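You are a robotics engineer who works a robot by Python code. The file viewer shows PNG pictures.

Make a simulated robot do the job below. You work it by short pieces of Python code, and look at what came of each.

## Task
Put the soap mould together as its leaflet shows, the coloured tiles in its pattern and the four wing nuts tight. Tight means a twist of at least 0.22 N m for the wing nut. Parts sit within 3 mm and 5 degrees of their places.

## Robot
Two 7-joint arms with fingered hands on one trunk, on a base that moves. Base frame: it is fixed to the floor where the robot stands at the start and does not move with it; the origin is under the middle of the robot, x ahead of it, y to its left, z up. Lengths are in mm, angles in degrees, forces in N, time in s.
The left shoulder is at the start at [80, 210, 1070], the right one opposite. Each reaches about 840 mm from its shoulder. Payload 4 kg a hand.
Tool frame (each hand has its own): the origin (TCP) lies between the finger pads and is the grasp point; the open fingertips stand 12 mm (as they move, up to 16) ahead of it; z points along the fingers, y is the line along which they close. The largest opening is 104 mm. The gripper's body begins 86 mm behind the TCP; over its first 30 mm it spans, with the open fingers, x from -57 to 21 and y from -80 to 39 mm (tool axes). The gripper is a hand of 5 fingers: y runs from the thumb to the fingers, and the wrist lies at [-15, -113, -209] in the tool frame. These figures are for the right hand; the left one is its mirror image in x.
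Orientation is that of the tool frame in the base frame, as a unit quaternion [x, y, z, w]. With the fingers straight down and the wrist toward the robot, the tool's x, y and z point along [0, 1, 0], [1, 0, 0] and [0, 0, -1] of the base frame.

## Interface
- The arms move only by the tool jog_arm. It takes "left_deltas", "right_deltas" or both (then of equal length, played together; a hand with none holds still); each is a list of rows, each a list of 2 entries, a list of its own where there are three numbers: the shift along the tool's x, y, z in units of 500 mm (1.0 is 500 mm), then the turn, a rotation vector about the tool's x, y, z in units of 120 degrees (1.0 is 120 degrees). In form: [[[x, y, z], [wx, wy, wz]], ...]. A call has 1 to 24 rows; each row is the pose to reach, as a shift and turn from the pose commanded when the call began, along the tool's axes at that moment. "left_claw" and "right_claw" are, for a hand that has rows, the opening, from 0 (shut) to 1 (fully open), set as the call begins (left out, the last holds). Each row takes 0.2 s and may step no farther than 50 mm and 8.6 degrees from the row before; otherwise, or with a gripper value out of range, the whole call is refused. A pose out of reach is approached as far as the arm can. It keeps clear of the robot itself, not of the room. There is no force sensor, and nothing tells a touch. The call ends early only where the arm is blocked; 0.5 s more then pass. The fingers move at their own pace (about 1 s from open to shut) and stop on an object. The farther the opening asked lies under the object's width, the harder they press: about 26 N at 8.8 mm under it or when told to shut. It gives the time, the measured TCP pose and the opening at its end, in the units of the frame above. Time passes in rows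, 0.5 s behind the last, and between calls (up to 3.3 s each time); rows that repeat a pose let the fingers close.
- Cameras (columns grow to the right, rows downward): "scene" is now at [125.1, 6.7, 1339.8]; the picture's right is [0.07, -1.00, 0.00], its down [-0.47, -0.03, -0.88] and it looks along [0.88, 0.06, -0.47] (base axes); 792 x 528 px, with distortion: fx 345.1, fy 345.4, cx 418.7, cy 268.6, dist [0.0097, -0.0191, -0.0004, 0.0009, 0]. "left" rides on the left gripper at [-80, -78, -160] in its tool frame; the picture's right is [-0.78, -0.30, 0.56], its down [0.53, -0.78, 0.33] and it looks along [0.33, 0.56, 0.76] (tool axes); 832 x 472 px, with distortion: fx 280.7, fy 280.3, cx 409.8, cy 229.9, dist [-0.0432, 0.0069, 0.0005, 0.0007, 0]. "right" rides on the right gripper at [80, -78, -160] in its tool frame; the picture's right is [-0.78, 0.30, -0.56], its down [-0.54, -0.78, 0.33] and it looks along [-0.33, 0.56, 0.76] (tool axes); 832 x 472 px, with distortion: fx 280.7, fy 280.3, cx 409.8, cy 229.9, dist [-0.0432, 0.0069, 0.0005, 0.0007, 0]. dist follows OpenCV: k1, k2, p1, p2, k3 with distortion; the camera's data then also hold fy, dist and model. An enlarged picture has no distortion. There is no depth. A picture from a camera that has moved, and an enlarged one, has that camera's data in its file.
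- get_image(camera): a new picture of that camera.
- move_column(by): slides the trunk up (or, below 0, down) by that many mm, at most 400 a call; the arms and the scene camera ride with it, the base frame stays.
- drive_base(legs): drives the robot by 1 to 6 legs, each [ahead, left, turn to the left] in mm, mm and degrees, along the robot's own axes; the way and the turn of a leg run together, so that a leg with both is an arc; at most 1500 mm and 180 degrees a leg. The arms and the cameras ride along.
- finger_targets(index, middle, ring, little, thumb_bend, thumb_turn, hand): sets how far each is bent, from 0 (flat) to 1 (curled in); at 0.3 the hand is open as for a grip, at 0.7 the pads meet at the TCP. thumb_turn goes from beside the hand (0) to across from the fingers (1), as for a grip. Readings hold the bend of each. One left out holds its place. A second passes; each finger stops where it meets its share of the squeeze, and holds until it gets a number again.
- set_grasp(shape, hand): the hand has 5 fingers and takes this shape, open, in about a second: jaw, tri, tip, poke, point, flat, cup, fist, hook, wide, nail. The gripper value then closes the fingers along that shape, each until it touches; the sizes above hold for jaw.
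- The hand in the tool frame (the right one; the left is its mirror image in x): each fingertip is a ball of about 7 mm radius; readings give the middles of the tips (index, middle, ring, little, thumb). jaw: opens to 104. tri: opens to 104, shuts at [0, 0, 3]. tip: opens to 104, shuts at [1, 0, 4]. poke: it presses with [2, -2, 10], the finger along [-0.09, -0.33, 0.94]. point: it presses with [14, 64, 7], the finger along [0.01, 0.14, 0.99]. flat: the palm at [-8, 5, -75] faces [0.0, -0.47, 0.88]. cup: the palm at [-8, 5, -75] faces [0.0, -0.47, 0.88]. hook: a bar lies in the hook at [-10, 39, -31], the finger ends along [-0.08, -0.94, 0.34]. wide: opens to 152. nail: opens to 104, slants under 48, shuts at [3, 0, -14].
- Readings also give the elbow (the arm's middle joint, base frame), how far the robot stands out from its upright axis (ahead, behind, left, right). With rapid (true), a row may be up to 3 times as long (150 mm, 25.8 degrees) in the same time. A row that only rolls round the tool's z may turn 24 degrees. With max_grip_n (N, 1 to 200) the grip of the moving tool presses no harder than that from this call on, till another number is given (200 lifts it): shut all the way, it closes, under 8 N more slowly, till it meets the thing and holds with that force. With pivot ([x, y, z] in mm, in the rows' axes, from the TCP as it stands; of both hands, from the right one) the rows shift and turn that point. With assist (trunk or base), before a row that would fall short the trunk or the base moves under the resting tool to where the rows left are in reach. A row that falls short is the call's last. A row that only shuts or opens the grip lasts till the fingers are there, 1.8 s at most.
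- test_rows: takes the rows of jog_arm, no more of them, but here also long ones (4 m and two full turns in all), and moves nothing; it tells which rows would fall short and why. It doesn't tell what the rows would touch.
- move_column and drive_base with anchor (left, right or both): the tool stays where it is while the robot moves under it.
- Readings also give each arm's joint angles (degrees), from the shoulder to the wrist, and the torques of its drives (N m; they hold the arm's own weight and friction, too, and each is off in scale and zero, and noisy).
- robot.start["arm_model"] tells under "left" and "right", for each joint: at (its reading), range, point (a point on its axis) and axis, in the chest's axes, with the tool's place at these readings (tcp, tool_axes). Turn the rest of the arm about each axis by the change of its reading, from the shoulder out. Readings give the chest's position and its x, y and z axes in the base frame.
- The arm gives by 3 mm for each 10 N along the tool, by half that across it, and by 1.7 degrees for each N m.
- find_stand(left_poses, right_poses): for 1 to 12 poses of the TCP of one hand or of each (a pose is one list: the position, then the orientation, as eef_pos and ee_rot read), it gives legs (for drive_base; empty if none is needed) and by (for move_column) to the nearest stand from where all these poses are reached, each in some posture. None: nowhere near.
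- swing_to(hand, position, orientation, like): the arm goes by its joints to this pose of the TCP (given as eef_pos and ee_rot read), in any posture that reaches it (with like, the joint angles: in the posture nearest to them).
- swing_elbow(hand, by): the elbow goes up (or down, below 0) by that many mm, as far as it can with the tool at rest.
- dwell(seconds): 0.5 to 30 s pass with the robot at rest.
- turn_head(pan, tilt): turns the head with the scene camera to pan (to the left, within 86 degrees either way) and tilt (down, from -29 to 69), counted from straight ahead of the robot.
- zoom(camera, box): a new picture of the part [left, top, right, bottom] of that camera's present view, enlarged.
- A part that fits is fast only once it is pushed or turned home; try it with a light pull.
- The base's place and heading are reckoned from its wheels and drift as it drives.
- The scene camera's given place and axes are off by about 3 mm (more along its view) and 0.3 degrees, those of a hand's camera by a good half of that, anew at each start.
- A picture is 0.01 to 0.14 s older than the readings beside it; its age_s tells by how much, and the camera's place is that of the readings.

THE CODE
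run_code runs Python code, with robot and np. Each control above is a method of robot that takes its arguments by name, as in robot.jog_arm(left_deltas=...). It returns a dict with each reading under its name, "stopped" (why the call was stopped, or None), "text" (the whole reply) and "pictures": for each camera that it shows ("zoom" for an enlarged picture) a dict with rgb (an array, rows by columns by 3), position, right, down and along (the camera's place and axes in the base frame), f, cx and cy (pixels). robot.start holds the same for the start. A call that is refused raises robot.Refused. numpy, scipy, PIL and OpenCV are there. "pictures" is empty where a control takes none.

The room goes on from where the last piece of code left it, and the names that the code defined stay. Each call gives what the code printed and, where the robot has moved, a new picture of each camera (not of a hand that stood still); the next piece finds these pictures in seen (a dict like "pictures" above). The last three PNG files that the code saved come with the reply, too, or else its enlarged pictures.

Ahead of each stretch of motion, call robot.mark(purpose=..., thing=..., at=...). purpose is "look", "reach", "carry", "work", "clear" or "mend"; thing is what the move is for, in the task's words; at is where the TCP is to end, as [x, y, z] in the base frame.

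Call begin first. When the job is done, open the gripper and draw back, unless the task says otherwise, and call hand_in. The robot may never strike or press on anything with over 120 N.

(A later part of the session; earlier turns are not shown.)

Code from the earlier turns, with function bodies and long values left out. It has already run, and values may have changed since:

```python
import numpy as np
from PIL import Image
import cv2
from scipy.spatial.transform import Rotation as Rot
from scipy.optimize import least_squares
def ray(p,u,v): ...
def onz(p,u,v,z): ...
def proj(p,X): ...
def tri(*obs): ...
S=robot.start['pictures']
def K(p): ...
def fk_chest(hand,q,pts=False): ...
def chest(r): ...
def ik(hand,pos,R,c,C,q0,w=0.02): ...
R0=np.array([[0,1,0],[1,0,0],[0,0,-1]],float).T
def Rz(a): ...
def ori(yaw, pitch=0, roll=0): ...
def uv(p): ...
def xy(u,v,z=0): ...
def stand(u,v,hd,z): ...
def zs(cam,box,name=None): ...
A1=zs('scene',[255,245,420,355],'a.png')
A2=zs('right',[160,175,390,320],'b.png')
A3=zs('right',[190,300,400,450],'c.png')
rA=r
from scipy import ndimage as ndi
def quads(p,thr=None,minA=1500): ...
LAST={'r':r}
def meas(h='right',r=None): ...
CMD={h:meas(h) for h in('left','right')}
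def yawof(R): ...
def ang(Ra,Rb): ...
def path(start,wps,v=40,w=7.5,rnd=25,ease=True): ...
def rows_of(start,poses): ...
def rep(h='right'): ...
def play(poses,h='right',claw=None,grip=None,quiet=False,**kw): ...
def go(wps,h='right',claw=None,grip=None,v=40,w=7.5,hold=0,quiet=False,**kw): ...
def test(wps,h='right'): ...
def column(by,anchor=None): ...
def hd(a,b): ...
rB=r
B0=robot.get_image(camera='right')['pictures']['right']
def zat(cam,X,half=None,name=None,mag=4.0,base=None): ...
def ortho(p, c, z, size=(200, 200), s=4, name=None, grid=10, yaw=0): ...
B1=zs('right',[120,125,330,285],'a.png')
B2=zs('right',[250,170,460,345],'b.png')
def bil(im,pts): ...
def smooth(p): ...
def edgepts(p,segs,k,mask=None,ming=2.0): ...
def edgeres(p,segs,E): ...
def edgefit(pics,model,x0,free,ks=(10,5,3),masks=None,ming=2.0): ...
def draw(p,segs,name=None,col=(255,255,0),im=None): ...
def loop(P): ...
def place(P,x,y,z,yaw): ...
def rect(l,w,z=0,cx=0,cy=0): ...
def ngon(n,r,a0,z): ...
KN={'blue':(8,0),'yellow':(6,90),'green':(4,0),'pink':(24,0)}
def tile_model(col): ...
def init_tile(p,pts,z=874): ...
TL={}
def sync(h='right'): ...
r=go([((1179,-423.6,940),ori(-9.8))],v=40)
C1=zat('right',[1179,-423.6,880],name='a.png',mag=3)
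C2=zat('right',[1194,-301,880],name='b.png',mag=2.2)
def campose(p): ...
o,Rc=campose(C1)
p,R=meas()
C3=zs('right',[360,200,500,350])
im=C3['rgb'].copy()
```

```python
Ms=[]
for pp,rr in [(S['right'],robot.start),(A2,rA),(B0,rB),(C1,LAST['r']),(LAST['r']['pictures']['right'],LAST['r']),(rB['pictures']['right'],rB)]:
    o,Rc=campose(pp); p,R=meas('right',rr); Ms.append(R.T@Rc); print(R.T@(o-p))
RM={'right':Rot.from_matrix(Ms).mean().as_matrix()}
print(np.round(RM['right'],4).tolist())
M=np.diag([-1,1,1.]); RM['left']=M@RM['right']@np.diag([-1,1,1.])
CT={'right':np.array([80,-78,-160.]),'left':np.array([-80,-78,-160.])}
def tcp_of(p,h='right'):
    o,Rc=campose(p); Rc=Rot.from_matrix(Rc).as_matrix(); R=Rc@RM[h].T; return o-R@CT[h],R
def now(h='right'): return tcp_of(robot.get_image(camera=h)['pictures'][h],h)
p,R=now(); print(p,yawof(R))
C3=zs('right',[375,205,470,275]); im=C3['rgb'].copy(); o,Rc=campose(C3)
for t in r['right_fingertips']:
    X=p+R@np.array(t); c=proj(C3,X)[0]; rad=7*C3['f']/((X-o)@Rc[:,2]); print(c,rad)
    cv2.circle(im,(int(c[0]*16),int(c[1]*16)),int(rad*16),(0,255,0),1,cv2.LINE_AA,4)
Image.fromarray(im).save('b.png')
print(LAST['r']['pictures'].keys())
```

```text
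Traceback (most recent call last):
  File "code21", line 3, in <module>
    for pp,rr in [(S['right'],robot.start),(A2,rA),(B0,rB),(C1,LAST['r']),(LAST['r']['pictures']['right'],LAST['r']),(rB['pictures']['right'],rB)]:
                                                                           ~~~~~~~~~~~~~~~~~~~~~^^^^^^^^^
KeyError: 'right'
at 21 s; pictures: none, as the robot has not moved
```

```python
Ms=[]
for pp,rr in [(S['right'],robot.start),(A2,rA),(B0,rB),(C1,LAST['r'])]:
    o,Rc=campose(pp); p,R=meas('right',rr); Ms.append(R.T@Rc); print(R.T@(o-p))
RM={'right':Rot.from_matrix(Ms).mean().as_matrix()}
print(np.round(RM['right'],4).tolist())
M=np.diag([-1,1,1.]); RM['left']=M@RM['right']@np.diag([-1,1,1.])
CT={'right':np.array([80,-78,-160.]),'left':np.array([-80,-78,-160.])}
def tcp_of(p,h='right'):
    o,Rc=campose(p); Rc=Rot.from_matrix(Rc).as_matrix(); R=Rc@RM[h].T; return o-R@CT[h],R
def now(h='right'): return tcp_of(robot.get_image(camera=h)['pictures'][h],h)
p,R=now(); print(p,yawof(R),meas()[0])
C3=zs('right',[375,205,470,275]); im=C3['rgb'].copy(); o,Rc=campose(C3)
for t in r['right_fingertips']:
    X=p+R@np.array(t); c=proj(C3,X)[0]; rad=7*C3['f']/((X-o)@Rc[:,2]); print(c,rad)
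    cv2.circle(im,(int(c[0]*16),int(c[1]*16)),int(rad*16),(0,255,0),1,cv2.LINE_AA,4)
Image.fromarray(im).save('b.png')
print(robot.get_image(camera='right')['text'],robot.get_image(camera='right')['taken'])
```

```text
[  80.23  -75.53 -161.08]
[  79.7   -78.34 -159.71]
[  80.33  -76.63 -161.58]
[  81.13  -78.82 -161.5 ]
[[-0.7764, -0.5338, -0.335], [0.2952, -0.7777, 0.5549], [-0.5568, 0.332, 0.7615]]
[1178.82 -423.46  942.32] -9.752570467730045 [1179.4 -424.7  940.8]
[295.61 243.89] 63.583645885340275
[414.66 322.13] 61.63185237193683
[879.56 603.32] 86.27523697218938
[1034.33  674.45] 86.29724996779805
[174.71 803.76] 74.5131494269786
taken
at 21 s; pictures: b.png
```

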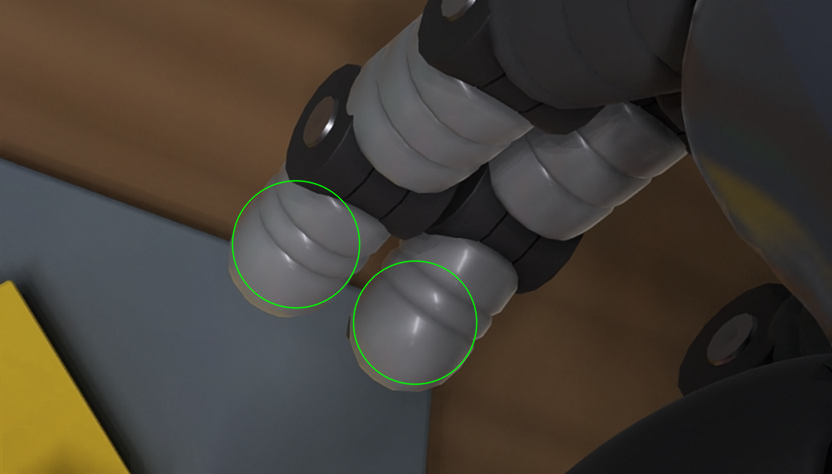

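```python
LOG=[]
def sync(h='right'):
    p,R=now(h); pm=meas(h)[0]; LOG.append((CMD[h][0].copy(),p,pm)); CMD[h]=(p,CMD[h][1])
def rep(h='right'):
    r=LAST['r'];p,R=meas(h);c,Rc=CMD[h];pc,Rk=now(h)
    print(f"{h} t={r['time']} cam-tcp {pc} yaw {yawof(Rk):.1f} errcam {pc-c} errmeas {p-c} rot {np.degrees(Rot.from_matrix(Rk@Rc.T).as_rotvec())} grip {r[h+'_grip_width']} q {np.round(r[h+'_joint angles']).astype(int).tolist()} tq {r[h+'_joint torques']}",r['stopped'] or '')
sync()
r=go([((1176.5,-421.2,903),ori(-10)),((1176.5,-421.2,890.5),None,8)],v=25)
D1=zat('right',[1176.5,-421.2,885],name='a.png',mag=3)
x,e,_=edgefit([D1],tile_model('yellow'),[1176.45,-421.16,879.16,50,74.1,54.3,14.62,12.66],[0,1,2,3],ks=(12,6,3));print(x,e)
draw(D1,tile_model('yellow')(x),'b.png',(255,0,0));
```

```text
right t=22.7 cam-tcp [1180.16 -420.39  892.26] yaw -9.7 errcam [3.66 0.81 1.76] errmeas [ 1.3 -0.5  1.6] rot [ 0.04 -0.38  0.3 ] grip 46.3 q [84, 59, -15, 30, 26, -53, -21] tq [-0.74, 16.22, 0.75, 4.83, 0.03, 0.34, -0.05] 
[1178.32 -420.98  879.25   50.01   74.1    54.3    14.62   12.66] 0.18818377821113152
at 23 s; pictures: scene, right, a.png, b.png
```

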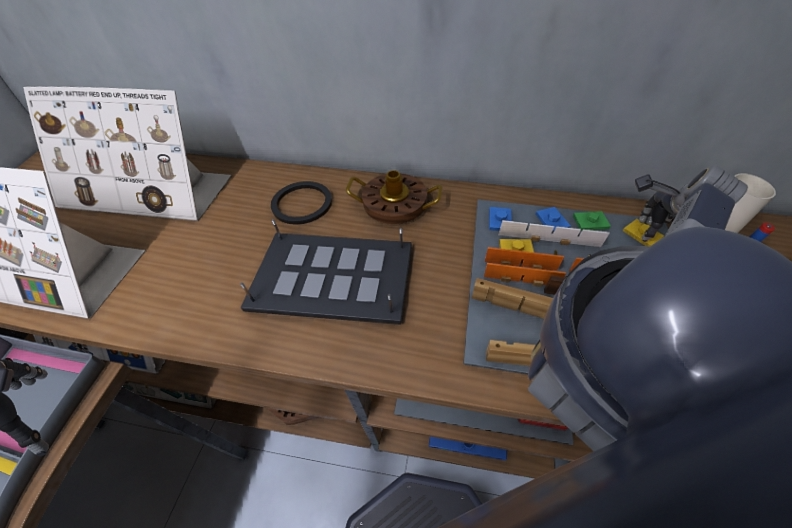

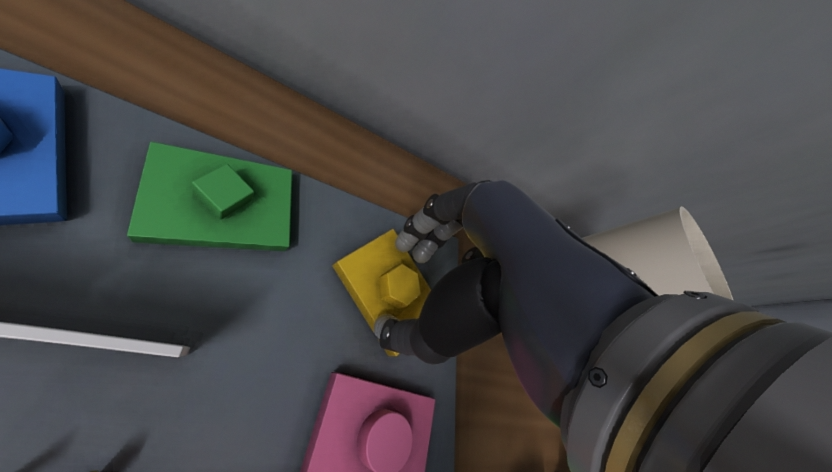

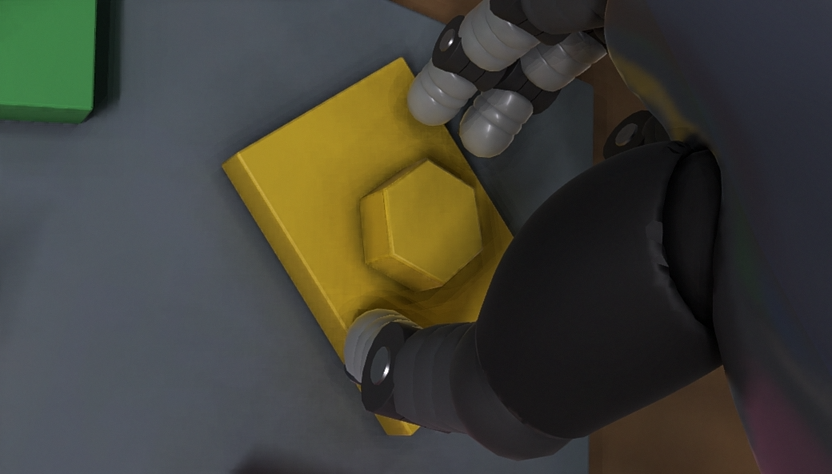

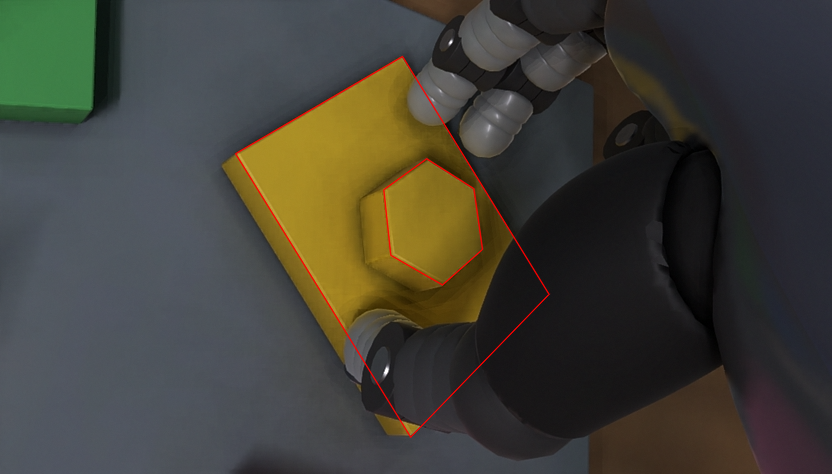

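```python
pc=CMD['right'][0]
r=go([(pc+[-1.3,-0.5,1.3],None)],claw=0.0,grip=20,hold=3)
print(r['right_fingertips'])
robot.mark(purpose='carry',thing='yellow tile',at=[928,190,905])
r=go([(CMD['right'][0]+[0,0,10],None,10),(CMD['right'][0]+[-10,5,85],None)],v=35)
print(r['right_fingertips'])
E1=zat('right',now()[0]+[0,0,-8],name='a.png',mag=3)
```

```text
right t=23.9 cam-tcp [1176.29 -419.93  892.5 ] yaw -9.7 errcam [1.09 1.77 0.7 ] errmeas [1.6 0.3 0.4] rot [ 0.12 -0.08  0.34] grip 27.4 q [84, 59, -15, 31, 26, -54, -21] tq [-0.13, 15.69, 0.66, 5.0, -0.16, 0.46, 0.03] 
[[8.9, 18.3, 4.0], [-9.4, 28.0, 4.3], [-24.9, -7.1, -56.2], [-37.7, -7.9, -61.3], [-0.5, -22.1, 3.8]]
right t=25.3 cam-tcp [1167.05 -416.56  975.93] yaw -9.7 errcam [ 1.85  0.14 -0.87] errmeas [ 2.8 -0.3 -2.6] rot [-0.06 -0.12  0.3 ] grip 22.7 q [86, 60, -18, 45, 25, -68, -15] tq [-0.33, 19.15, 1.54, 6.39, 0.13, 0.67, 0.06] 
[[9.8, 19.5, 4.0], [-9.0, 20.8, 3.3], [-24.7, -5.7, -64.4], [-36.0, -6.7, -69.2], [-0.7, -14.8, 2.8]]
at 25 s; pictures: scene, right, a.png
```

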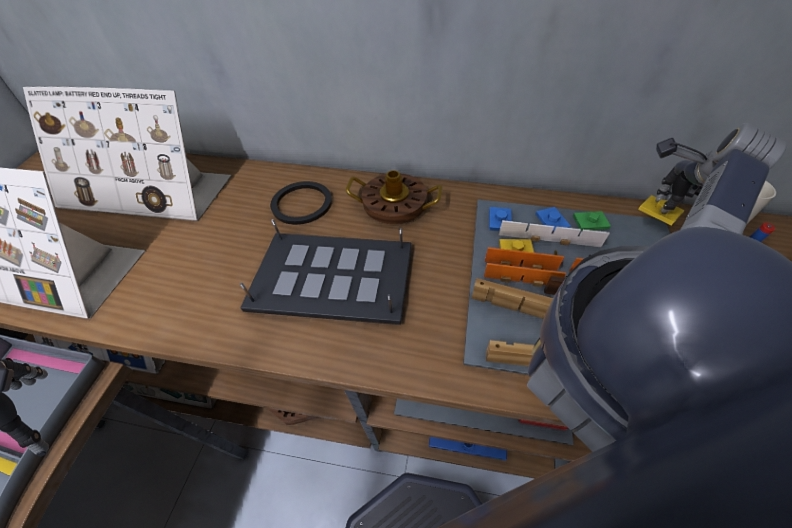

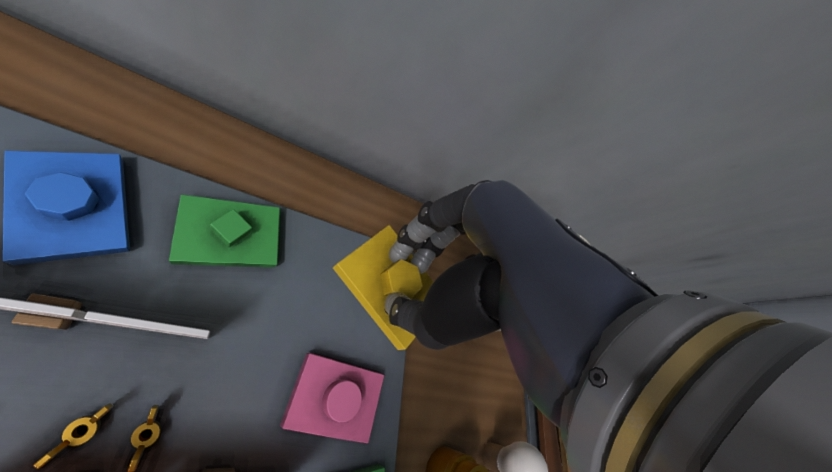

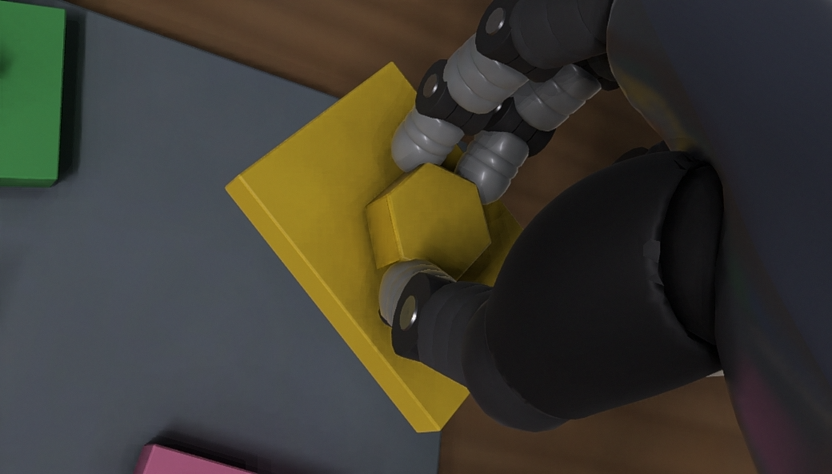

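```python
def inhand(p,h='right'):
    q=dict(p); Rh=R0@RM[h]; q['position']=R0@CT[h]; q['right'],q['down'],q['along']=Rh.T; return q
def place6(P,x): return np.array(P,float)@Rot.from_euler('xyz',[x[4],x[5],x[3]],degrees=True).as_matrix().T+x[:3]
TD=dict(L=74.1,W=54.3,r=14.62,h=12.62)
def tile6(col):
    n,a0=KN[col]
    def m(x): return loop(place6(rect(TD['L'],TD['W']),x))+loop(place6(ngon(n,TD['r'] if col!='pink' else 14.8,a0,TD['h']),x))
    return m
def colmask(p,col,dil=3):
    hsv=cv2.cvtColor(p['rgb'],cv2.COLOR_RGB2HSV); h=hsv[...,0].astype(int)*2
    h0={'yellow':47,'green':125,'blue':216,'pink':328,'orange':22}[col]
    m=((abs((h-h0+180)%360-180)<(9 if col=='yellow' else 22))&(hsv[...,1]>80)&(hsv[...,2]>45)).astype(np.uint8)
    return cv2.morphologyEx(m,cv2.MORPH_OPEN,np.ones((3,3)))
def fingermask(p,r=None,h='right',rad=10.5):
    r=r or LAST['r']; q=inhand(p,h); m=np.ones(p['rgb'].shape[:2],np.uint8)
    for i,t in enumerate(r[h+'_fingertips']):
        t=np.array(t)
        if i in(2,3) and t[2]<-30: continue
        pts=[t,t+[0,8,-22],t+[-2,16,-50]] if i<4 else [t,t+[0,-10,-22],t+[-2,-14,-45],t+[-2,-14,-90]]
        rs=[rad,rad+2,rad+4] if i<4 else [rad+1,rad+3,rad+8,rad+14]
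        for k in range(len(pts)-1):
            for s in np.linspace(0,1,8):
                X=R0@(pts[k]*(1-s)+pts[k+1]*s); c=proj(q,X)[0]; rr=(rs[k]*(1-s)+rs[k+1]*s)*q['f']/((X-q['position'])@q['along'])
                cv2.circle(m,(int(c[0]),int(c[1])),int(rr),0,-1)
    return m
def drawE(im,E):
    for _,u,v in E: cv2.circle(im,(int(round(u)),int(round(v))),1,(0,255,255),-1)
    return im
q=inhand(E1); m=fingermask(E1)
x,e,Es=edgefit([q],tile6('yellow'),[2,0,-12,56,0,0],[0,1,2,3],ks=(24,14,8),masks=[m]); print(x,e)
x,e,Es=edgefit([q],tile6('yellow'),x,range(6),ks=(14,8,4,3),masks=[m]); print(x,e)
im=drawE(draw(q,tile6('yellow')(x),None,(255,0,0)),Es[0]); im[m==0]=im[m==0]//2+[0,0,40]; Image.fromarray(im).save('a.png'); HT=x
```

```text
[-6.2   2.93 -1.08 66.31  0.    0.  ] 0.47615161365811076
[-4.64  2.12 -4.25 65.39 -1.98  3.04] 0.06723119990576265
at 25 s; pictures: a.png
```

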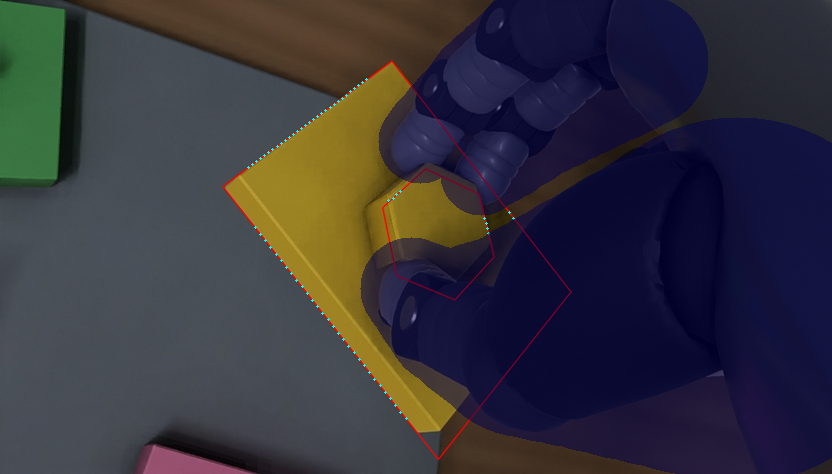

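```python
def prism(P,z0,z1,bottom=True,vert=True):
    # returns list of (a,b,n1,n2) in the object frame; P polygon (any winding)
    P=np.array(P,float)[:,:2]; n=len(P); ar=np.sum(P[:,0]*np.roll(P[:,1],-1)-P[:,1]*np.roll(P[:,0],-1))
    if ar<0: P=P[::-1]
    N=[]
    for i in range(n):
        d=P[(i+1)%n]-P[i]; d/=np.linalg.norm(d); N.append(np.array([d[1],-d[0],0]))
    E=[];up=np.array([0,0,1.])
    for i in range(n):
        a,b=P[i],P[(i+1)%n]
        E.append((np.r_[a,z1],np.r_[b,z1],up,N[i]))
        if bottom: E.append((np.r_[a,z0],np.r_[b,z0],-up,N[i]))
        if vert: E.append((np.r_[a,z0],np.r_[a,z1],N[i-1],N[i]))
    return E
def R6(x): return Rot.from_euler('xyz',[x[4],x[5],x[3]],degrees=True).as_matrix()
def segs6(E,x):
    R=R6(x); A=np.array([e[0] for e in E])@R.T+x[:3];B=np.array([e[1] for e in E])@R.T+x[:3]; return np.stack([A,B],1)
def vis(E,x,p):
    o=R6(x).T@(np.array(p['position'])-x[:3]); out=[]
    for a,b,n1,n2 in E:
        d=o-(a+b)/2; d=d/np.linalg.norm(d); out.append(int(d@n1>0.02)+int(d@n2>0.02))
    return np.array(out) # 1 silhouette, 2 crease
def solidfit(pics,model,x0,free,sched=((16,1),(8,1),(4,2),(3,2)),masks=None,ming=1.5,prior=None,show=None):
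    x=np.array(x0,float); free=list(free); masks=masks or [None]*len(pics); xi=x.copy()
    for k,mode in sched:
        E=model(x); Es=[]
        for p,m in zip(pics,masks):
            v=vis(E,x,p); idx=np.where((v==1)|((v==2)&(mode==2)))[0]
            e=edgepts(p,segs6(E,x)[idx],k,m,ming); e[:,0]=idx[e[:,0].astype(int)]; Es.append(e)
        def f(y):
            z=x.copy();z[free]=y; s=segs6(model(z),z)
            return np.concatenate([edgeres(p,s,e) for p,e in zip(pics,Es)]+[(1e-2 if prior is None else np.array(prior)[free])*(y-xi[free])])
        s=least_squares(f,x[free],loss='cauchy',f_scale=max(.7,k/4)); x[free]=s.x
    if show:
        ims=[]
        for p,e in zip(pics,Es):
            E=model(x); ims.append(drawE(draw(p,segs6(E,x)[vis(E,x,p)>0],None,(255,0,0)),e))
        w=max(i.shape[1] for i in ims); Image.fromarray(np.vstack([np.pad(i,((0,0),(0,w-i.shape[1]),(0,0))) for i in ims])).save(show)
    return x,round(float(np.median(abs(s.fun))),2),len(s.fun)
def tileS(col):
    n,a0=KN[col]
    def m(x):
        L,W,r_,h,T=x[6:11] if len(x)>6 else TDIM
        return prism(rect(L,W),-T,0)+prism(ngon(n,r_*(1.012 if col=='pink' else 1),a0,0),0,h,bottom=False,vert=False)
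    return m
x,e,n=solidfit([C1],tileS('yellow'),[1176.45,-421.16,879.16,50,0,0,74.1,54.3,14.62,12.66,10],[0,1,2,3,7,8,9,10],sched=((5,2),(3,2)),show='b.png'); print(x,e,n)
TDIM=x[6:11].copy()
x,e,n=solidfit([q],tileS('yellow'),[2,0,-12,65,0,0],range(6),sched=((24,1),(12,1),(6,1),(4,2),(3,2)),masks=[fingermask(E1,rad=8)],prior=[.1,.1,.5,.05,.3,.3],show='a.png'); print(x,e,n)
```

```text
[1176.44 -421.14  879.21   49.97    0.      0.     74.1    54.28   14.62   12.65    9.89] 0.07 201
[  2.69  -1.45 -14.55  65.6    3.55   2.47] 0.11 131
at 25 s; pictures: b.png, a.png
```

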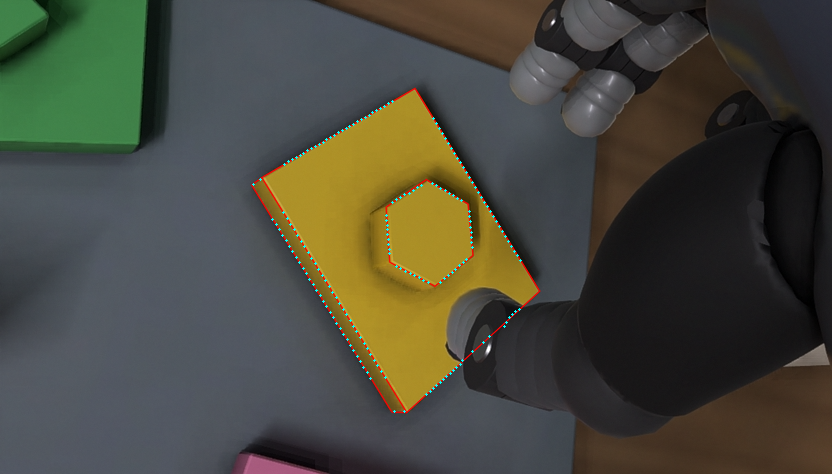

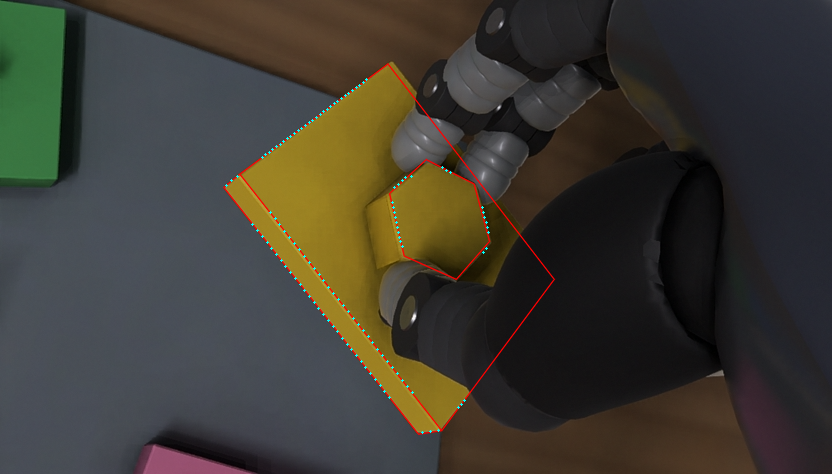

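```python
import re,inspect
def edgepts(p,segs,k,mask=None,ming=2.0):
    out=[];H,W=p['rgb'].shape[:2]; sm=smooth(p); off=np.arange(-k,k+.01,.5); zc=np.array(p['along']);o_=np.array(p['position'])
    for si,(a,b) in enumerate(segs):
        if (a-o_)@zc<20 or (b-o_)@zc<20: continue
        A,B=proj(p,[a,b]); l=np.linalg.norm(B-A)
        if l<1: continue
        d=(B-A)/l;n=np.array([-d[1],d[0]]); mg=min(l*.3,max(5,k*.7)); N=int(np.clip((l-2*mg)/6,1,200))
        ts=(np.linspace(mg,l-mg,N) if N>1 else np.array([l/2]))
        C=A+ts[:,None]*d; ok=(C[:,0]>4)&(C[:,0]<W-5)&(C[:,1]>4)&(C[:,1]<H-5); C=C[ok]
        if mask is not None and len(C): C=C[mask[C[:,1].astype(int),C[:,0].astype(int)]>0]
        if len(C)==0: continue
        if len(C)>50: C=C[np.linspace(0,len(C)-1,50).astype(int)]
        pr=np.mean([bil(sm,C[:,None,:]+j*d+off[None,:,None]*n) for j in(-1.5,0,1.5)],0)
        G=np.linalg.norm(pr[:,2:]-pr[:,:-2],axis=2)
        for c,g in zip(C,G):
            i=np.argmax(g)
            if g[i]<ming or i==0 or i==len(g)-1: continue
            o=off[i+1]+.5*(g[i-1]-g[i+1])/(2*(g[i-1]-2*g[i]+g[i+1])-1e-9)
            out.append((si,*(c+o*n)))
    return np.array(out).reshape(-1,3)
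PADS=[(u,v) for u in(40,-40) for v in(90,30,-30,-90)]
def plateS(skip=(),outline=True):
    def m(x):
        pl,pw,ph,L,W=x[6:11] if len(x)>6 else PDIM
        E=[]
        for i,(u,v) in enumerate(PADS):
            if i not in skip: E+=prism(rect(pl,pw,0,u,v),0,ph,bottom=False,vert=False)
        if outline: E+=prism(rect(L,W),-12,0,bottom=False,vert=False)
        return E
    return m
x,e,n=solidfit([A2,A3],plateS(),[875.4,272.7,880,8.6,0,0,58.9,38.8,4,210,330],[0,1,2,3,4,5,6,7,8,9,10],sched=((8,2),(4,2),(3,2)),show='a.png'); print(x,e,n)
x2,e,n=solidfit([A1],plateS(),[875.4,277,880,9.1,0,0,58.9,38.8,4,210,330],[0,1,2,3,4,5,6,7,8,9,10],sched=((8,2),(4,2),(3,2))); print(x2,e,n)
PDIM=x[6:].copy(); PL=x[:6].copy()
def pw(u,v,z=0,P=None):
    P=PL if P is None else P
    return np.array([P[0],P[1],P[2]])+Rz(P[3])@np.array([u,v,z],float)
tgt=pw(40,-90,45); print(tgt)
test([((1050,-100,1010),ori(40)),(tgt,ori(123))])
```

```text
[876.08 272.91 875.84   8.51  -0.57  -0.12  59.49  39.45   6.52 214.79 337.71] 0.24 849
[875.88 276.83 880.17   9.02   0.12  -0.08  59.44  39.4    4.64 214.08 333.28] 0.07 607
[928.96 189.82 920.84]
every row is in reach
right fingertips at the last pose, as now bent (base frame): [[911.0, 200.0, 916.0], [926.0, 212.0, 917.0], [954.0, 198.0, 984.0], [964.0, 204.0, 989.0], [939.0, 178.0, 918.0]]
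at 25 s; pictures: scene, a.png
```

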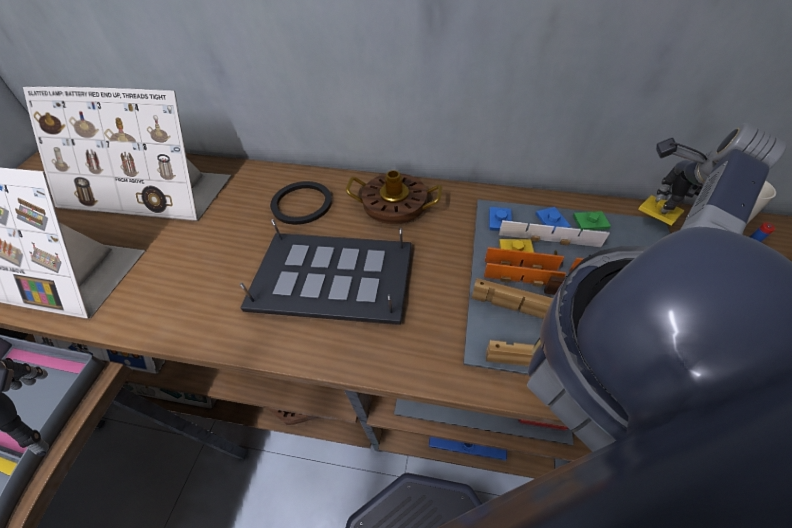

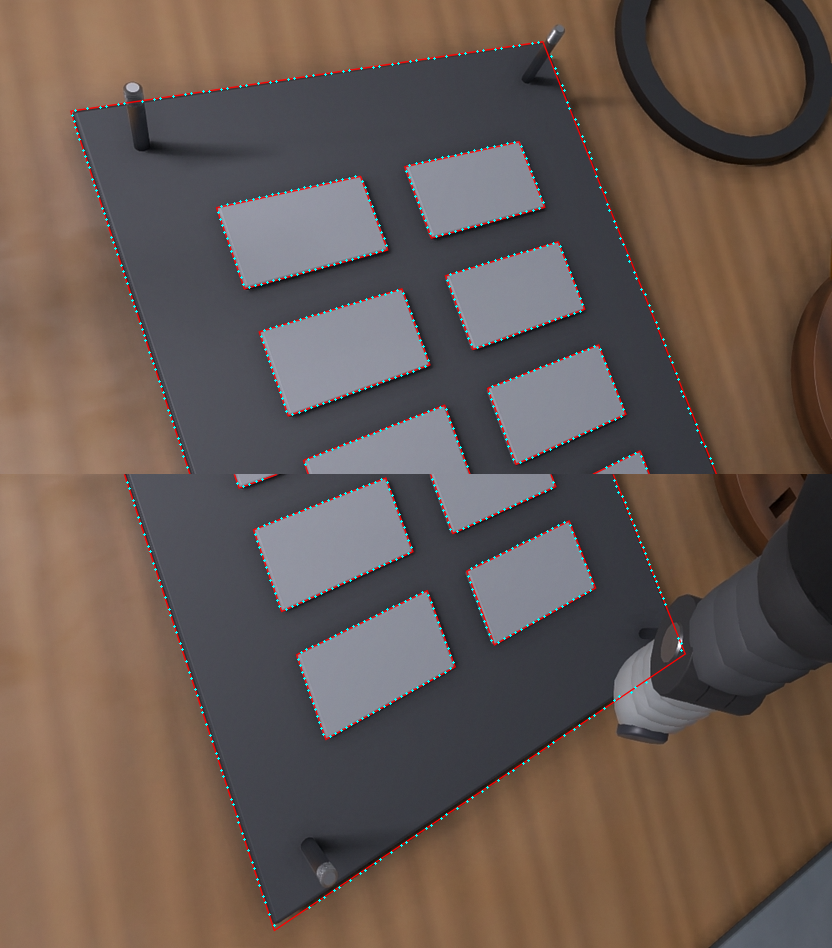

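```python
PDIM=np.array([59.45,39.4,4,214,333])
x,e,n=solidfit([A2,A3],plateS(outline=False),[876,272.9,879,8.5,0,0],range(6),sched=((6,2),(3,2))); print(x,e,n); PL=x.copy(); PL[4:]=0
xh,e,n=solidfit([q],tileS('yellow'),[2.7,-1.4,-14.5,65.6,3.5,2.5],range(6),sched=((10,1),(7,1),(4,2),(3,2)),masks=[fingermask(E1,rad=7)],prior=[.05,.05,.1,.05,.1,.1],show='b.png'); print(xh,e,n)
def T6(x): T=np.eye(4);T[:3,:3]=R6(x);T[:3,3]=x[:3];return T
def X6(T): 
    e=Rot.from_matrix(T[:3,:3]).as_euler('xyz',degrees=True); return np.r_[T[:3,3],e[2],e[0],e[1]]
def hand_for(xw,xh):
    T=T6(xw)@np.linalg.inv(T6(xh)); return T[:3,3],T[:3,:3]@R0
def Th(pose): T=np.eye(4);T[:3,:3]=pose[1]@R0.T;T[:3,3]=pose[0];return T
goal=np.r_[pw(40,-90,4+12+10),PL[3]+180,0,0]
p,R=hand_for(goal,xh); print(p,yawof(R))
sync()
robot.mark(purpose='carry',thing='yellow tile',at=[929,190,905])
r=go([((1080,-230,1000),ori(30)),((960,90,1000),ori(105)),(p+[0,0,60],R),(p,R,25)],v=48,w=8.3)
F1=zat('right',p+[0,0,-20],name='a.png',mag=1.6)
F2=zat('scene',p+[0,0,-20],name='c.png',mag=5)
```

```text
[876.08 272.93 878.17   8.54   0.17  -0.05] 0.1 575
[  2.72  -1.47 -14.63  65.62   3.64   2.41] 0.09 173
[929.99 185.97 918.57] 122.96902734045047
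right t=29.8 cam-tcp [927.88 186.7  919.63] yaw 123.1 errcam [-2.12  0.72  1.06] errmeas [-1.99  0.43  1.63] rot [0.17 0.3  0.19] grip 22.7 q [40, 49, -40, 60, 70, -91, -76] tq [0.22, 14.28, 2.94, 5.58, 0.69, 0.07, 0.1]
at 30 s; pictures: scene, right, b.png, a.png, c.png
```

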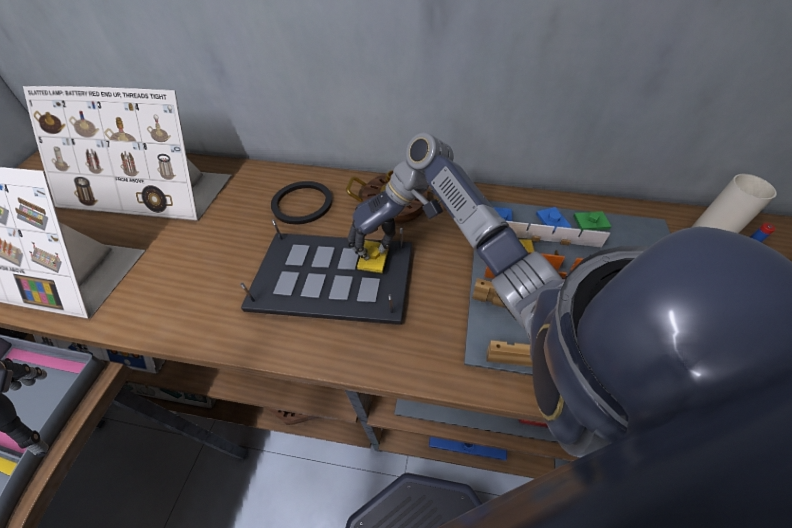

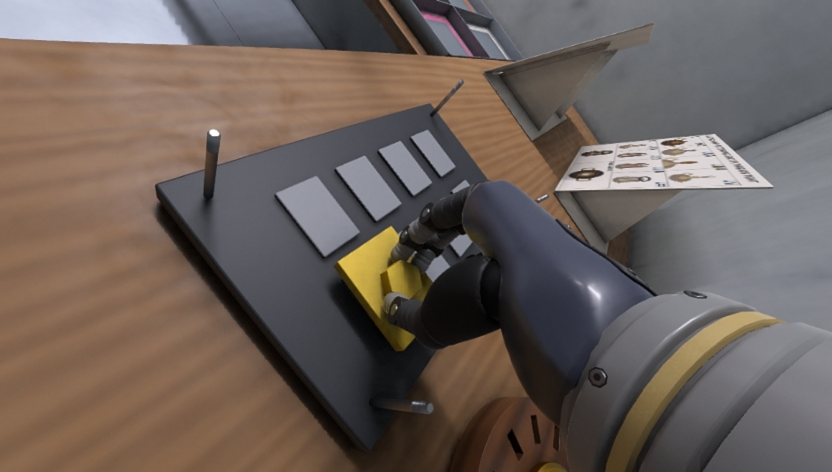

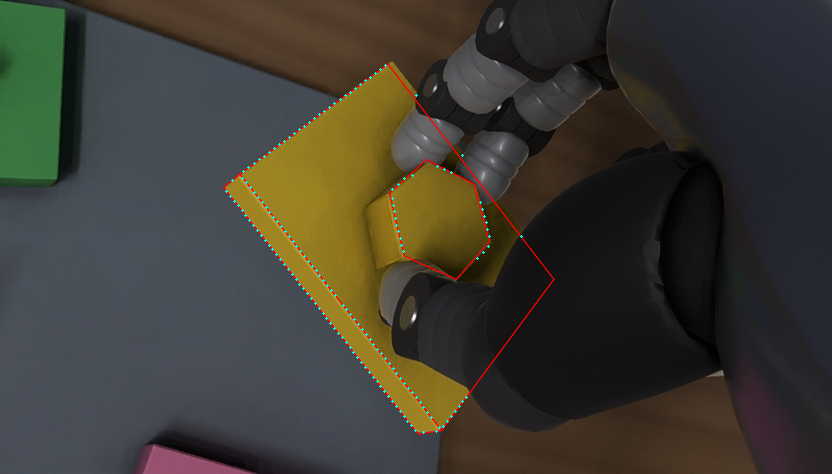

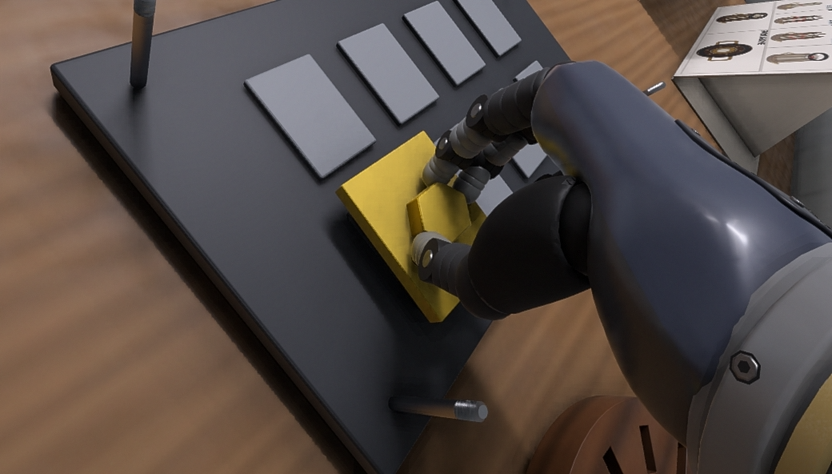

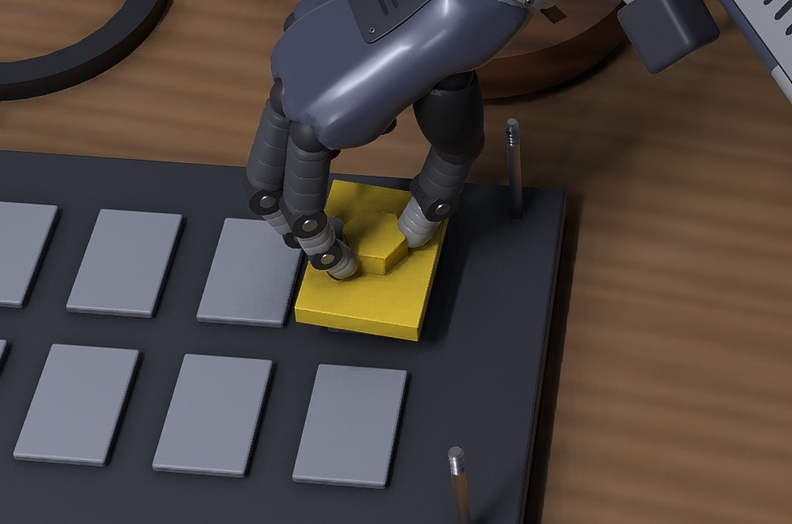

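```python
def inframe(p,x):
    q=dict(p); R=R6(x); q['position']=R.T@(np.array(p['position'])-x[:3])
    for k in('right','down','along'): q[k]=R.T@np.array(p[k])
    return q
F3=zat('right',now()[0]+[0,0,-10],mag=3)
F4=zs('right',[260,115,480,270])
F5=zs('scene',[235,215,420,338])
xr,e,n=solidfit([F4],plateS(skip=(0,1,2,3),outline=False),PL,range(6),sched=((12,2),(6,2),(3,2)),show='a.png'); print(xr,e,n)
PLs=np.array([875.9,276.8,880.8,9.02,0,0])
xs,e,n=solidfit([F5],plateS(skip=(2,3),outline=False),PLs,range(6),sched=((8,2),(4,2),(3,2)),prior=[.01,.01,.01,.01,3,3]); print(xs,e,n)
qa,qb=inframe(F3,xr),inframe(F2,xs)
x0=X6(np.linalg.inv(T6(xr))@Th(now())@T6(xh)); print('hand only',x0)
xt,e,n=solidfit([qa,qb],tileS('yellow'),x0,range(6),sched=((8,1),(5,1),(4,2),(3,2)),masks=[fingermask(F3,rad=7),None],show='b.png'); print(xt,e,n)
xt2,e,n=solidfit([qa,qb],tileS('yellow'),np.r_[xt,TDIM],range(11),sched=((4,2),(3,2)),masks=[fingermask(F3,rad=7),None]); print(xt2,e,n)
```

```text
[877.39 273.75 878.38   8.61   0.06   0.07] 0.15 335
[875.68 276.5  880.98   8.98   0.06  -0.13] 0.05 302
hand only [  36.37  -89.55   27.01 -179.88   -0.16   -0.2 ]
[  36.64  -89.59   27.23 -183.05   -4.16    1.93] 0.43 275
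[  36.87  -89.32   27.09 -182.83   -4.36    1.35   74.55   54.49   14.93   12.68   10.47] 0.2 291
at 30 s; pictures: a.png, b.png
```

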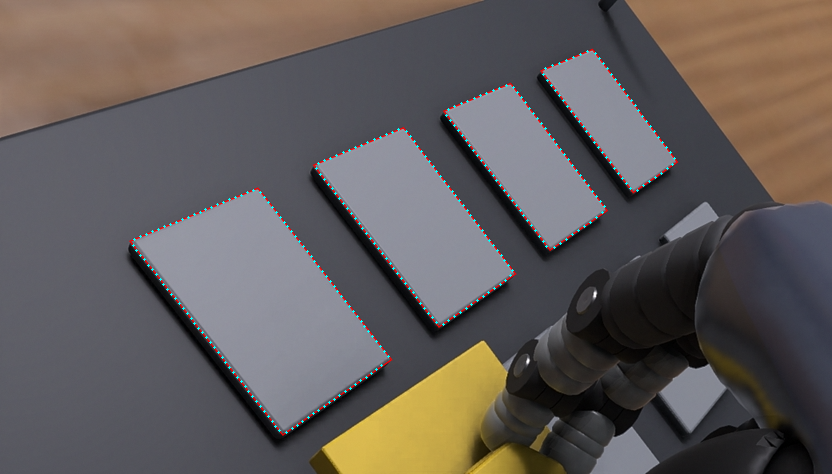

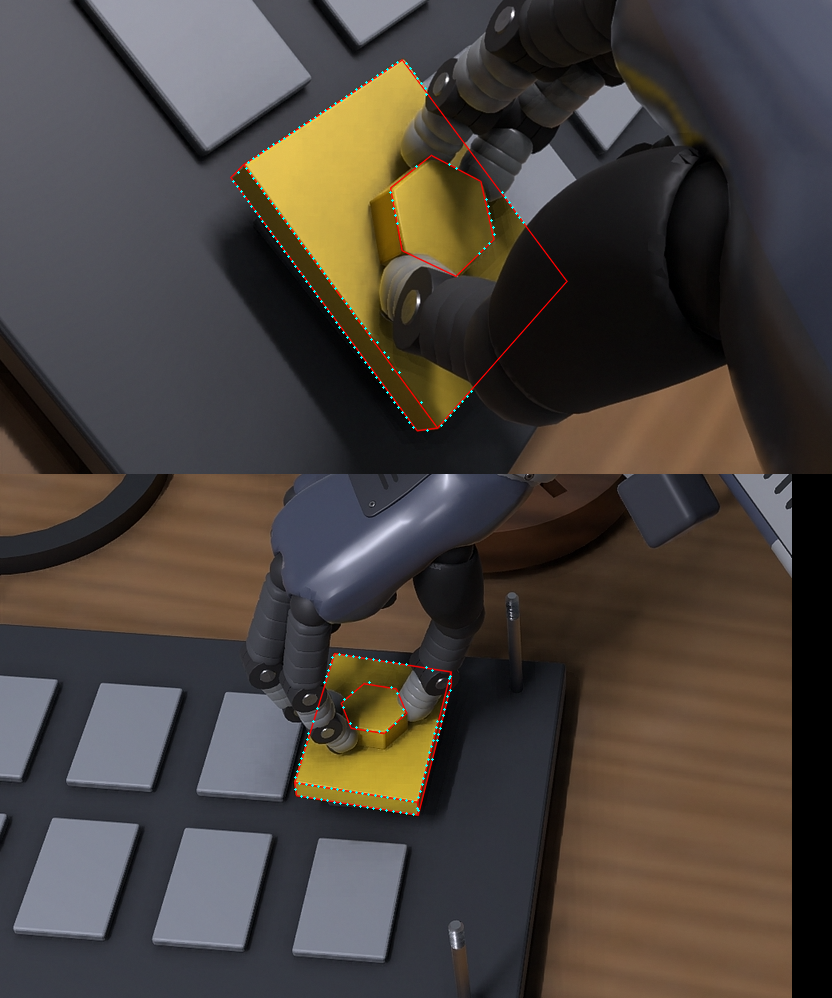

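```python
TDIM=np.array([74.55,54.5,14.9,12.7,10.4]); print(r['right_fingertips'])
PL=np.array([876.7,273.3,878.3,8.58,0,0])
def corrected(xcur,xdes,h='right'):
    P=T6(PL); D=P@T6(np.array(xdes,float))@np.linalg.inv(T6(xcur))@np.linalg.inv(P)
    T=D@Th(CMD[h]); return T[:3,3],T[:3,:3]@R0
def padmask(p):
    # pads are light grey-blue: keep only points that lie near such pixels and away from the fingers
    im=p['rgb'].astype(int); m=((im[...,2]>=im[...,0])&(im[...,2]-im[...,0]<35)&(im.mean(2)>75)).astype(np.uint8)
    return cv2.dilate(m,np.ones((21,21)))
def look_tile(col,x0,skipR,skipS,boxR=None,show='b.png',sched=((10,1),(5,1),(4,2),(3,2))):
    global xs
    F3=zat('right',now()[0]+[0,0,-10],mag=3)
    base=robot.get_image(camera='right')['pictures']['right']
    pts=proj(base,[pw(u+a,v+b,4) for i,(u,v) in enumerate(PADS) if i not in skipR for a in(-32,32) for b in(-22,22)])
    lo=np.clip(pts.min(0)-6,0,[832,472]);hi=np.clip(pts.max(0)+6,0,[832,472])
    F4=zs('right',boxR or [*lo,*hi]); F5=zs('scene',[235,215,420,338]); 
    xr,e1,n1=solidfit([F4],plateS(skip=skipR,outline=False),PL,range(6),sched=((12,2),(6,2),(3,2)),masks=[fingermask(F4,rad=9)],prior=[.01,.01,.01,.01,3,3])
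    xs,e2,n2=solidfit([F5],plateS(skip=skipS,outline=False),xs,range(6),sched=((6,2),(4,2),(3,2)),prior=[.01,.01,.01,.01,3,3])
    F2=zat('scene',xs[:3]+R6(xs)@np.array(x0[:3]),mag=6)
    xt,e,n=solidfit([inframe(F3,xr),inframe(F2,xs)],tileS(col),x0,range(6),sched=sched,masks=[fingermask(F3,rad=7),None],show=show)
    print('plate R',xr,e1,n1,'S',xs,e2,n2); print('tile',xt,e,n)
    return xt
des=[40,-90,16,-180,0,0]
r=go([corrected(xt2[:6],des)],v=10)
xt=look_tile('yellow',des,(0,1,2,3),(2,3))
```

```text
[[7.7, 19.2, 3.5], [-8.5, 20.5, 2.8], [-25.3, -4.6, -65.1], [-37.3, -6.0, -69.9], [-0.1, -14.8, 2.1]]
right t=30.7 cam-tcp [931.6  187.62 907.56] yaw 125.8 errcam [-1.96  0.63 -0.18] errmeas [-2.26 -0.19  0.16] rot [ 0.14 -0.09  0.22] grip 22.0 q [37, 52, -41, 53, 70, -92, -77] tq [0.18, 15.1, 2.99, 5.43, 0.67, 0.08, 0.09] 
plate R [877.62 273.98 878.27   8.6    0.07   0.06] 0.16 376 S [875.65 276.63 880.97   8.98   0.06  -0.13] 0.04 302
tile [  40.52  -90.3    14.67 -177.85   -0.62   -0.15] 0.19 322
at 31 s; pictures: scene, right, b.png
```

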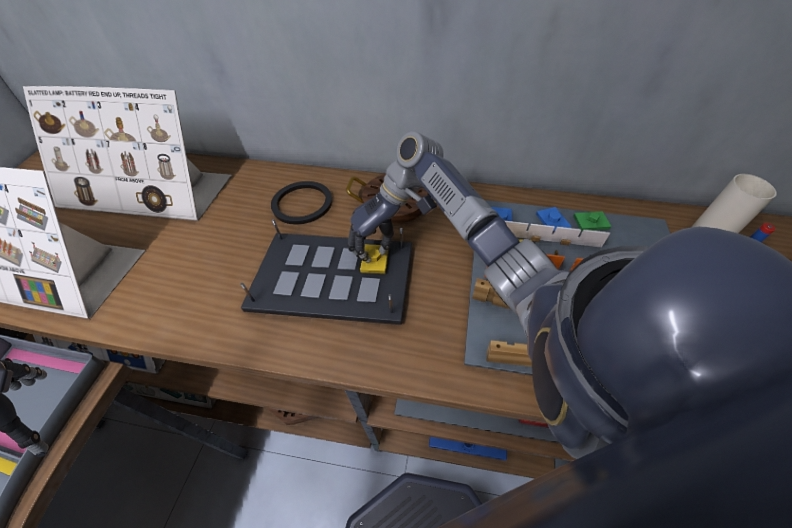

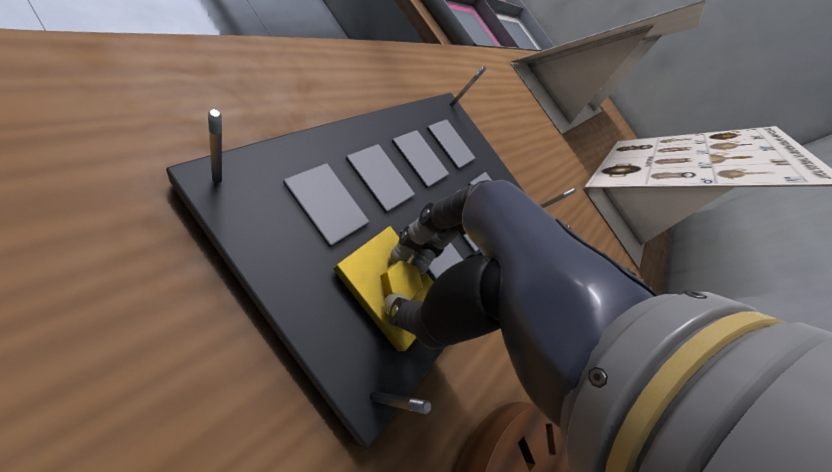

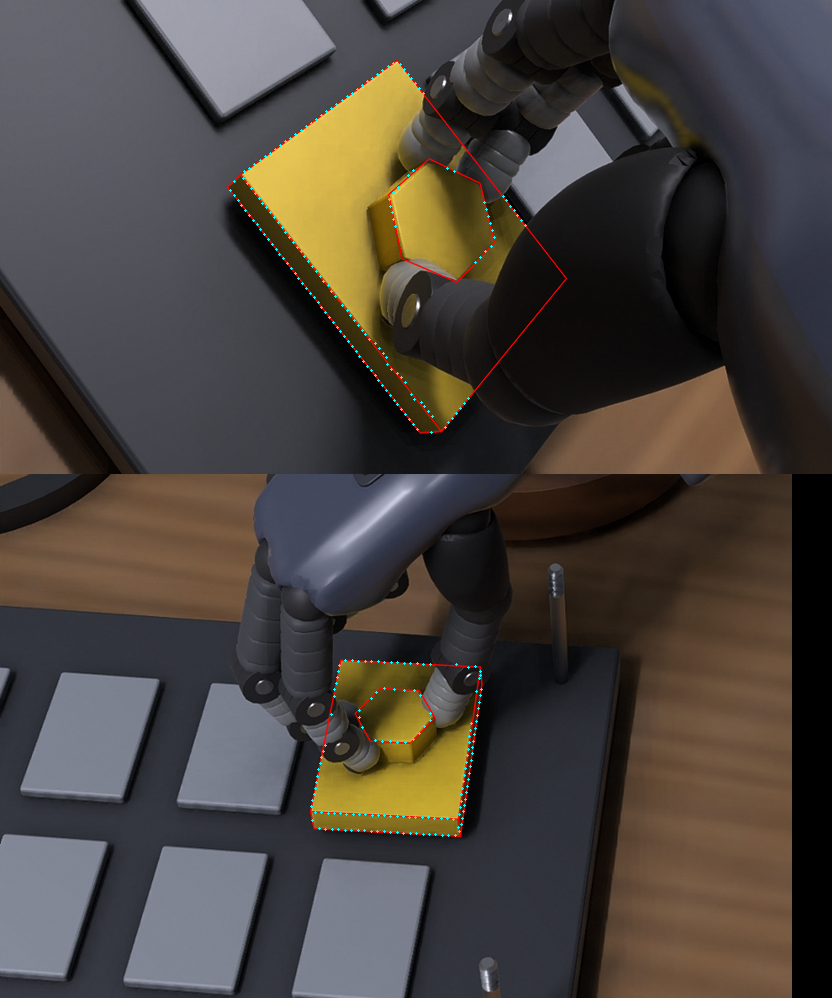

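```python
print(r['right_fingertips'])
a=corrected(xt,[40,-90,14.7,-180,0,0]); b=corrected(xt,[40,-90,9.6,-180,0,0])
r=go([a,(b[0],b[1],3)],v=10)
print(r['right_fingertips'])
xt=look_tile('yellow',[40,-90,12,-180,0,0],(0,1,2,3),(2,3))
```

```text
[[7.7, 19.2, 3.5], [-8.5, 20.5, 2.8], [-25.3, -4.6, -65.1], [-37.3, -6.0, -69.9], [-1.4, -15.2, 3.4]]
right t=31.9 cam-tcp [931.39 188.07 903.86] yaw 123.6 errcam [-1.44  0.83  1.15] errmeas [0.28 0.06 0.19] rot [0.11 0.08 0.16] grip 22.4 q [37, 52, -41, 54, 69, -91, -76] tq [-0.32, 15.53, 2.7, 4.62, 0.41, 0.22, -0.06] 
[[7.7, 19.2, 3.5], [-7.9, 20.0, 2.3], [-25.3, -4.6, -65.1], [-37.3, -6.0, -69.9], [-1.4, -15.2, 3.4]]
plate R [877.31 274.12 878.99   8.55   0.09   0.02] 0.16 364 S [875.71 276.65 880.97   8.98   0.07  -0.13] 0.05 302
tile [  40.51  -90.22   10.51 -180.16   -0.45   -0.11] 0.18 321
at 32 s; pictures: scene, right, b.png
```

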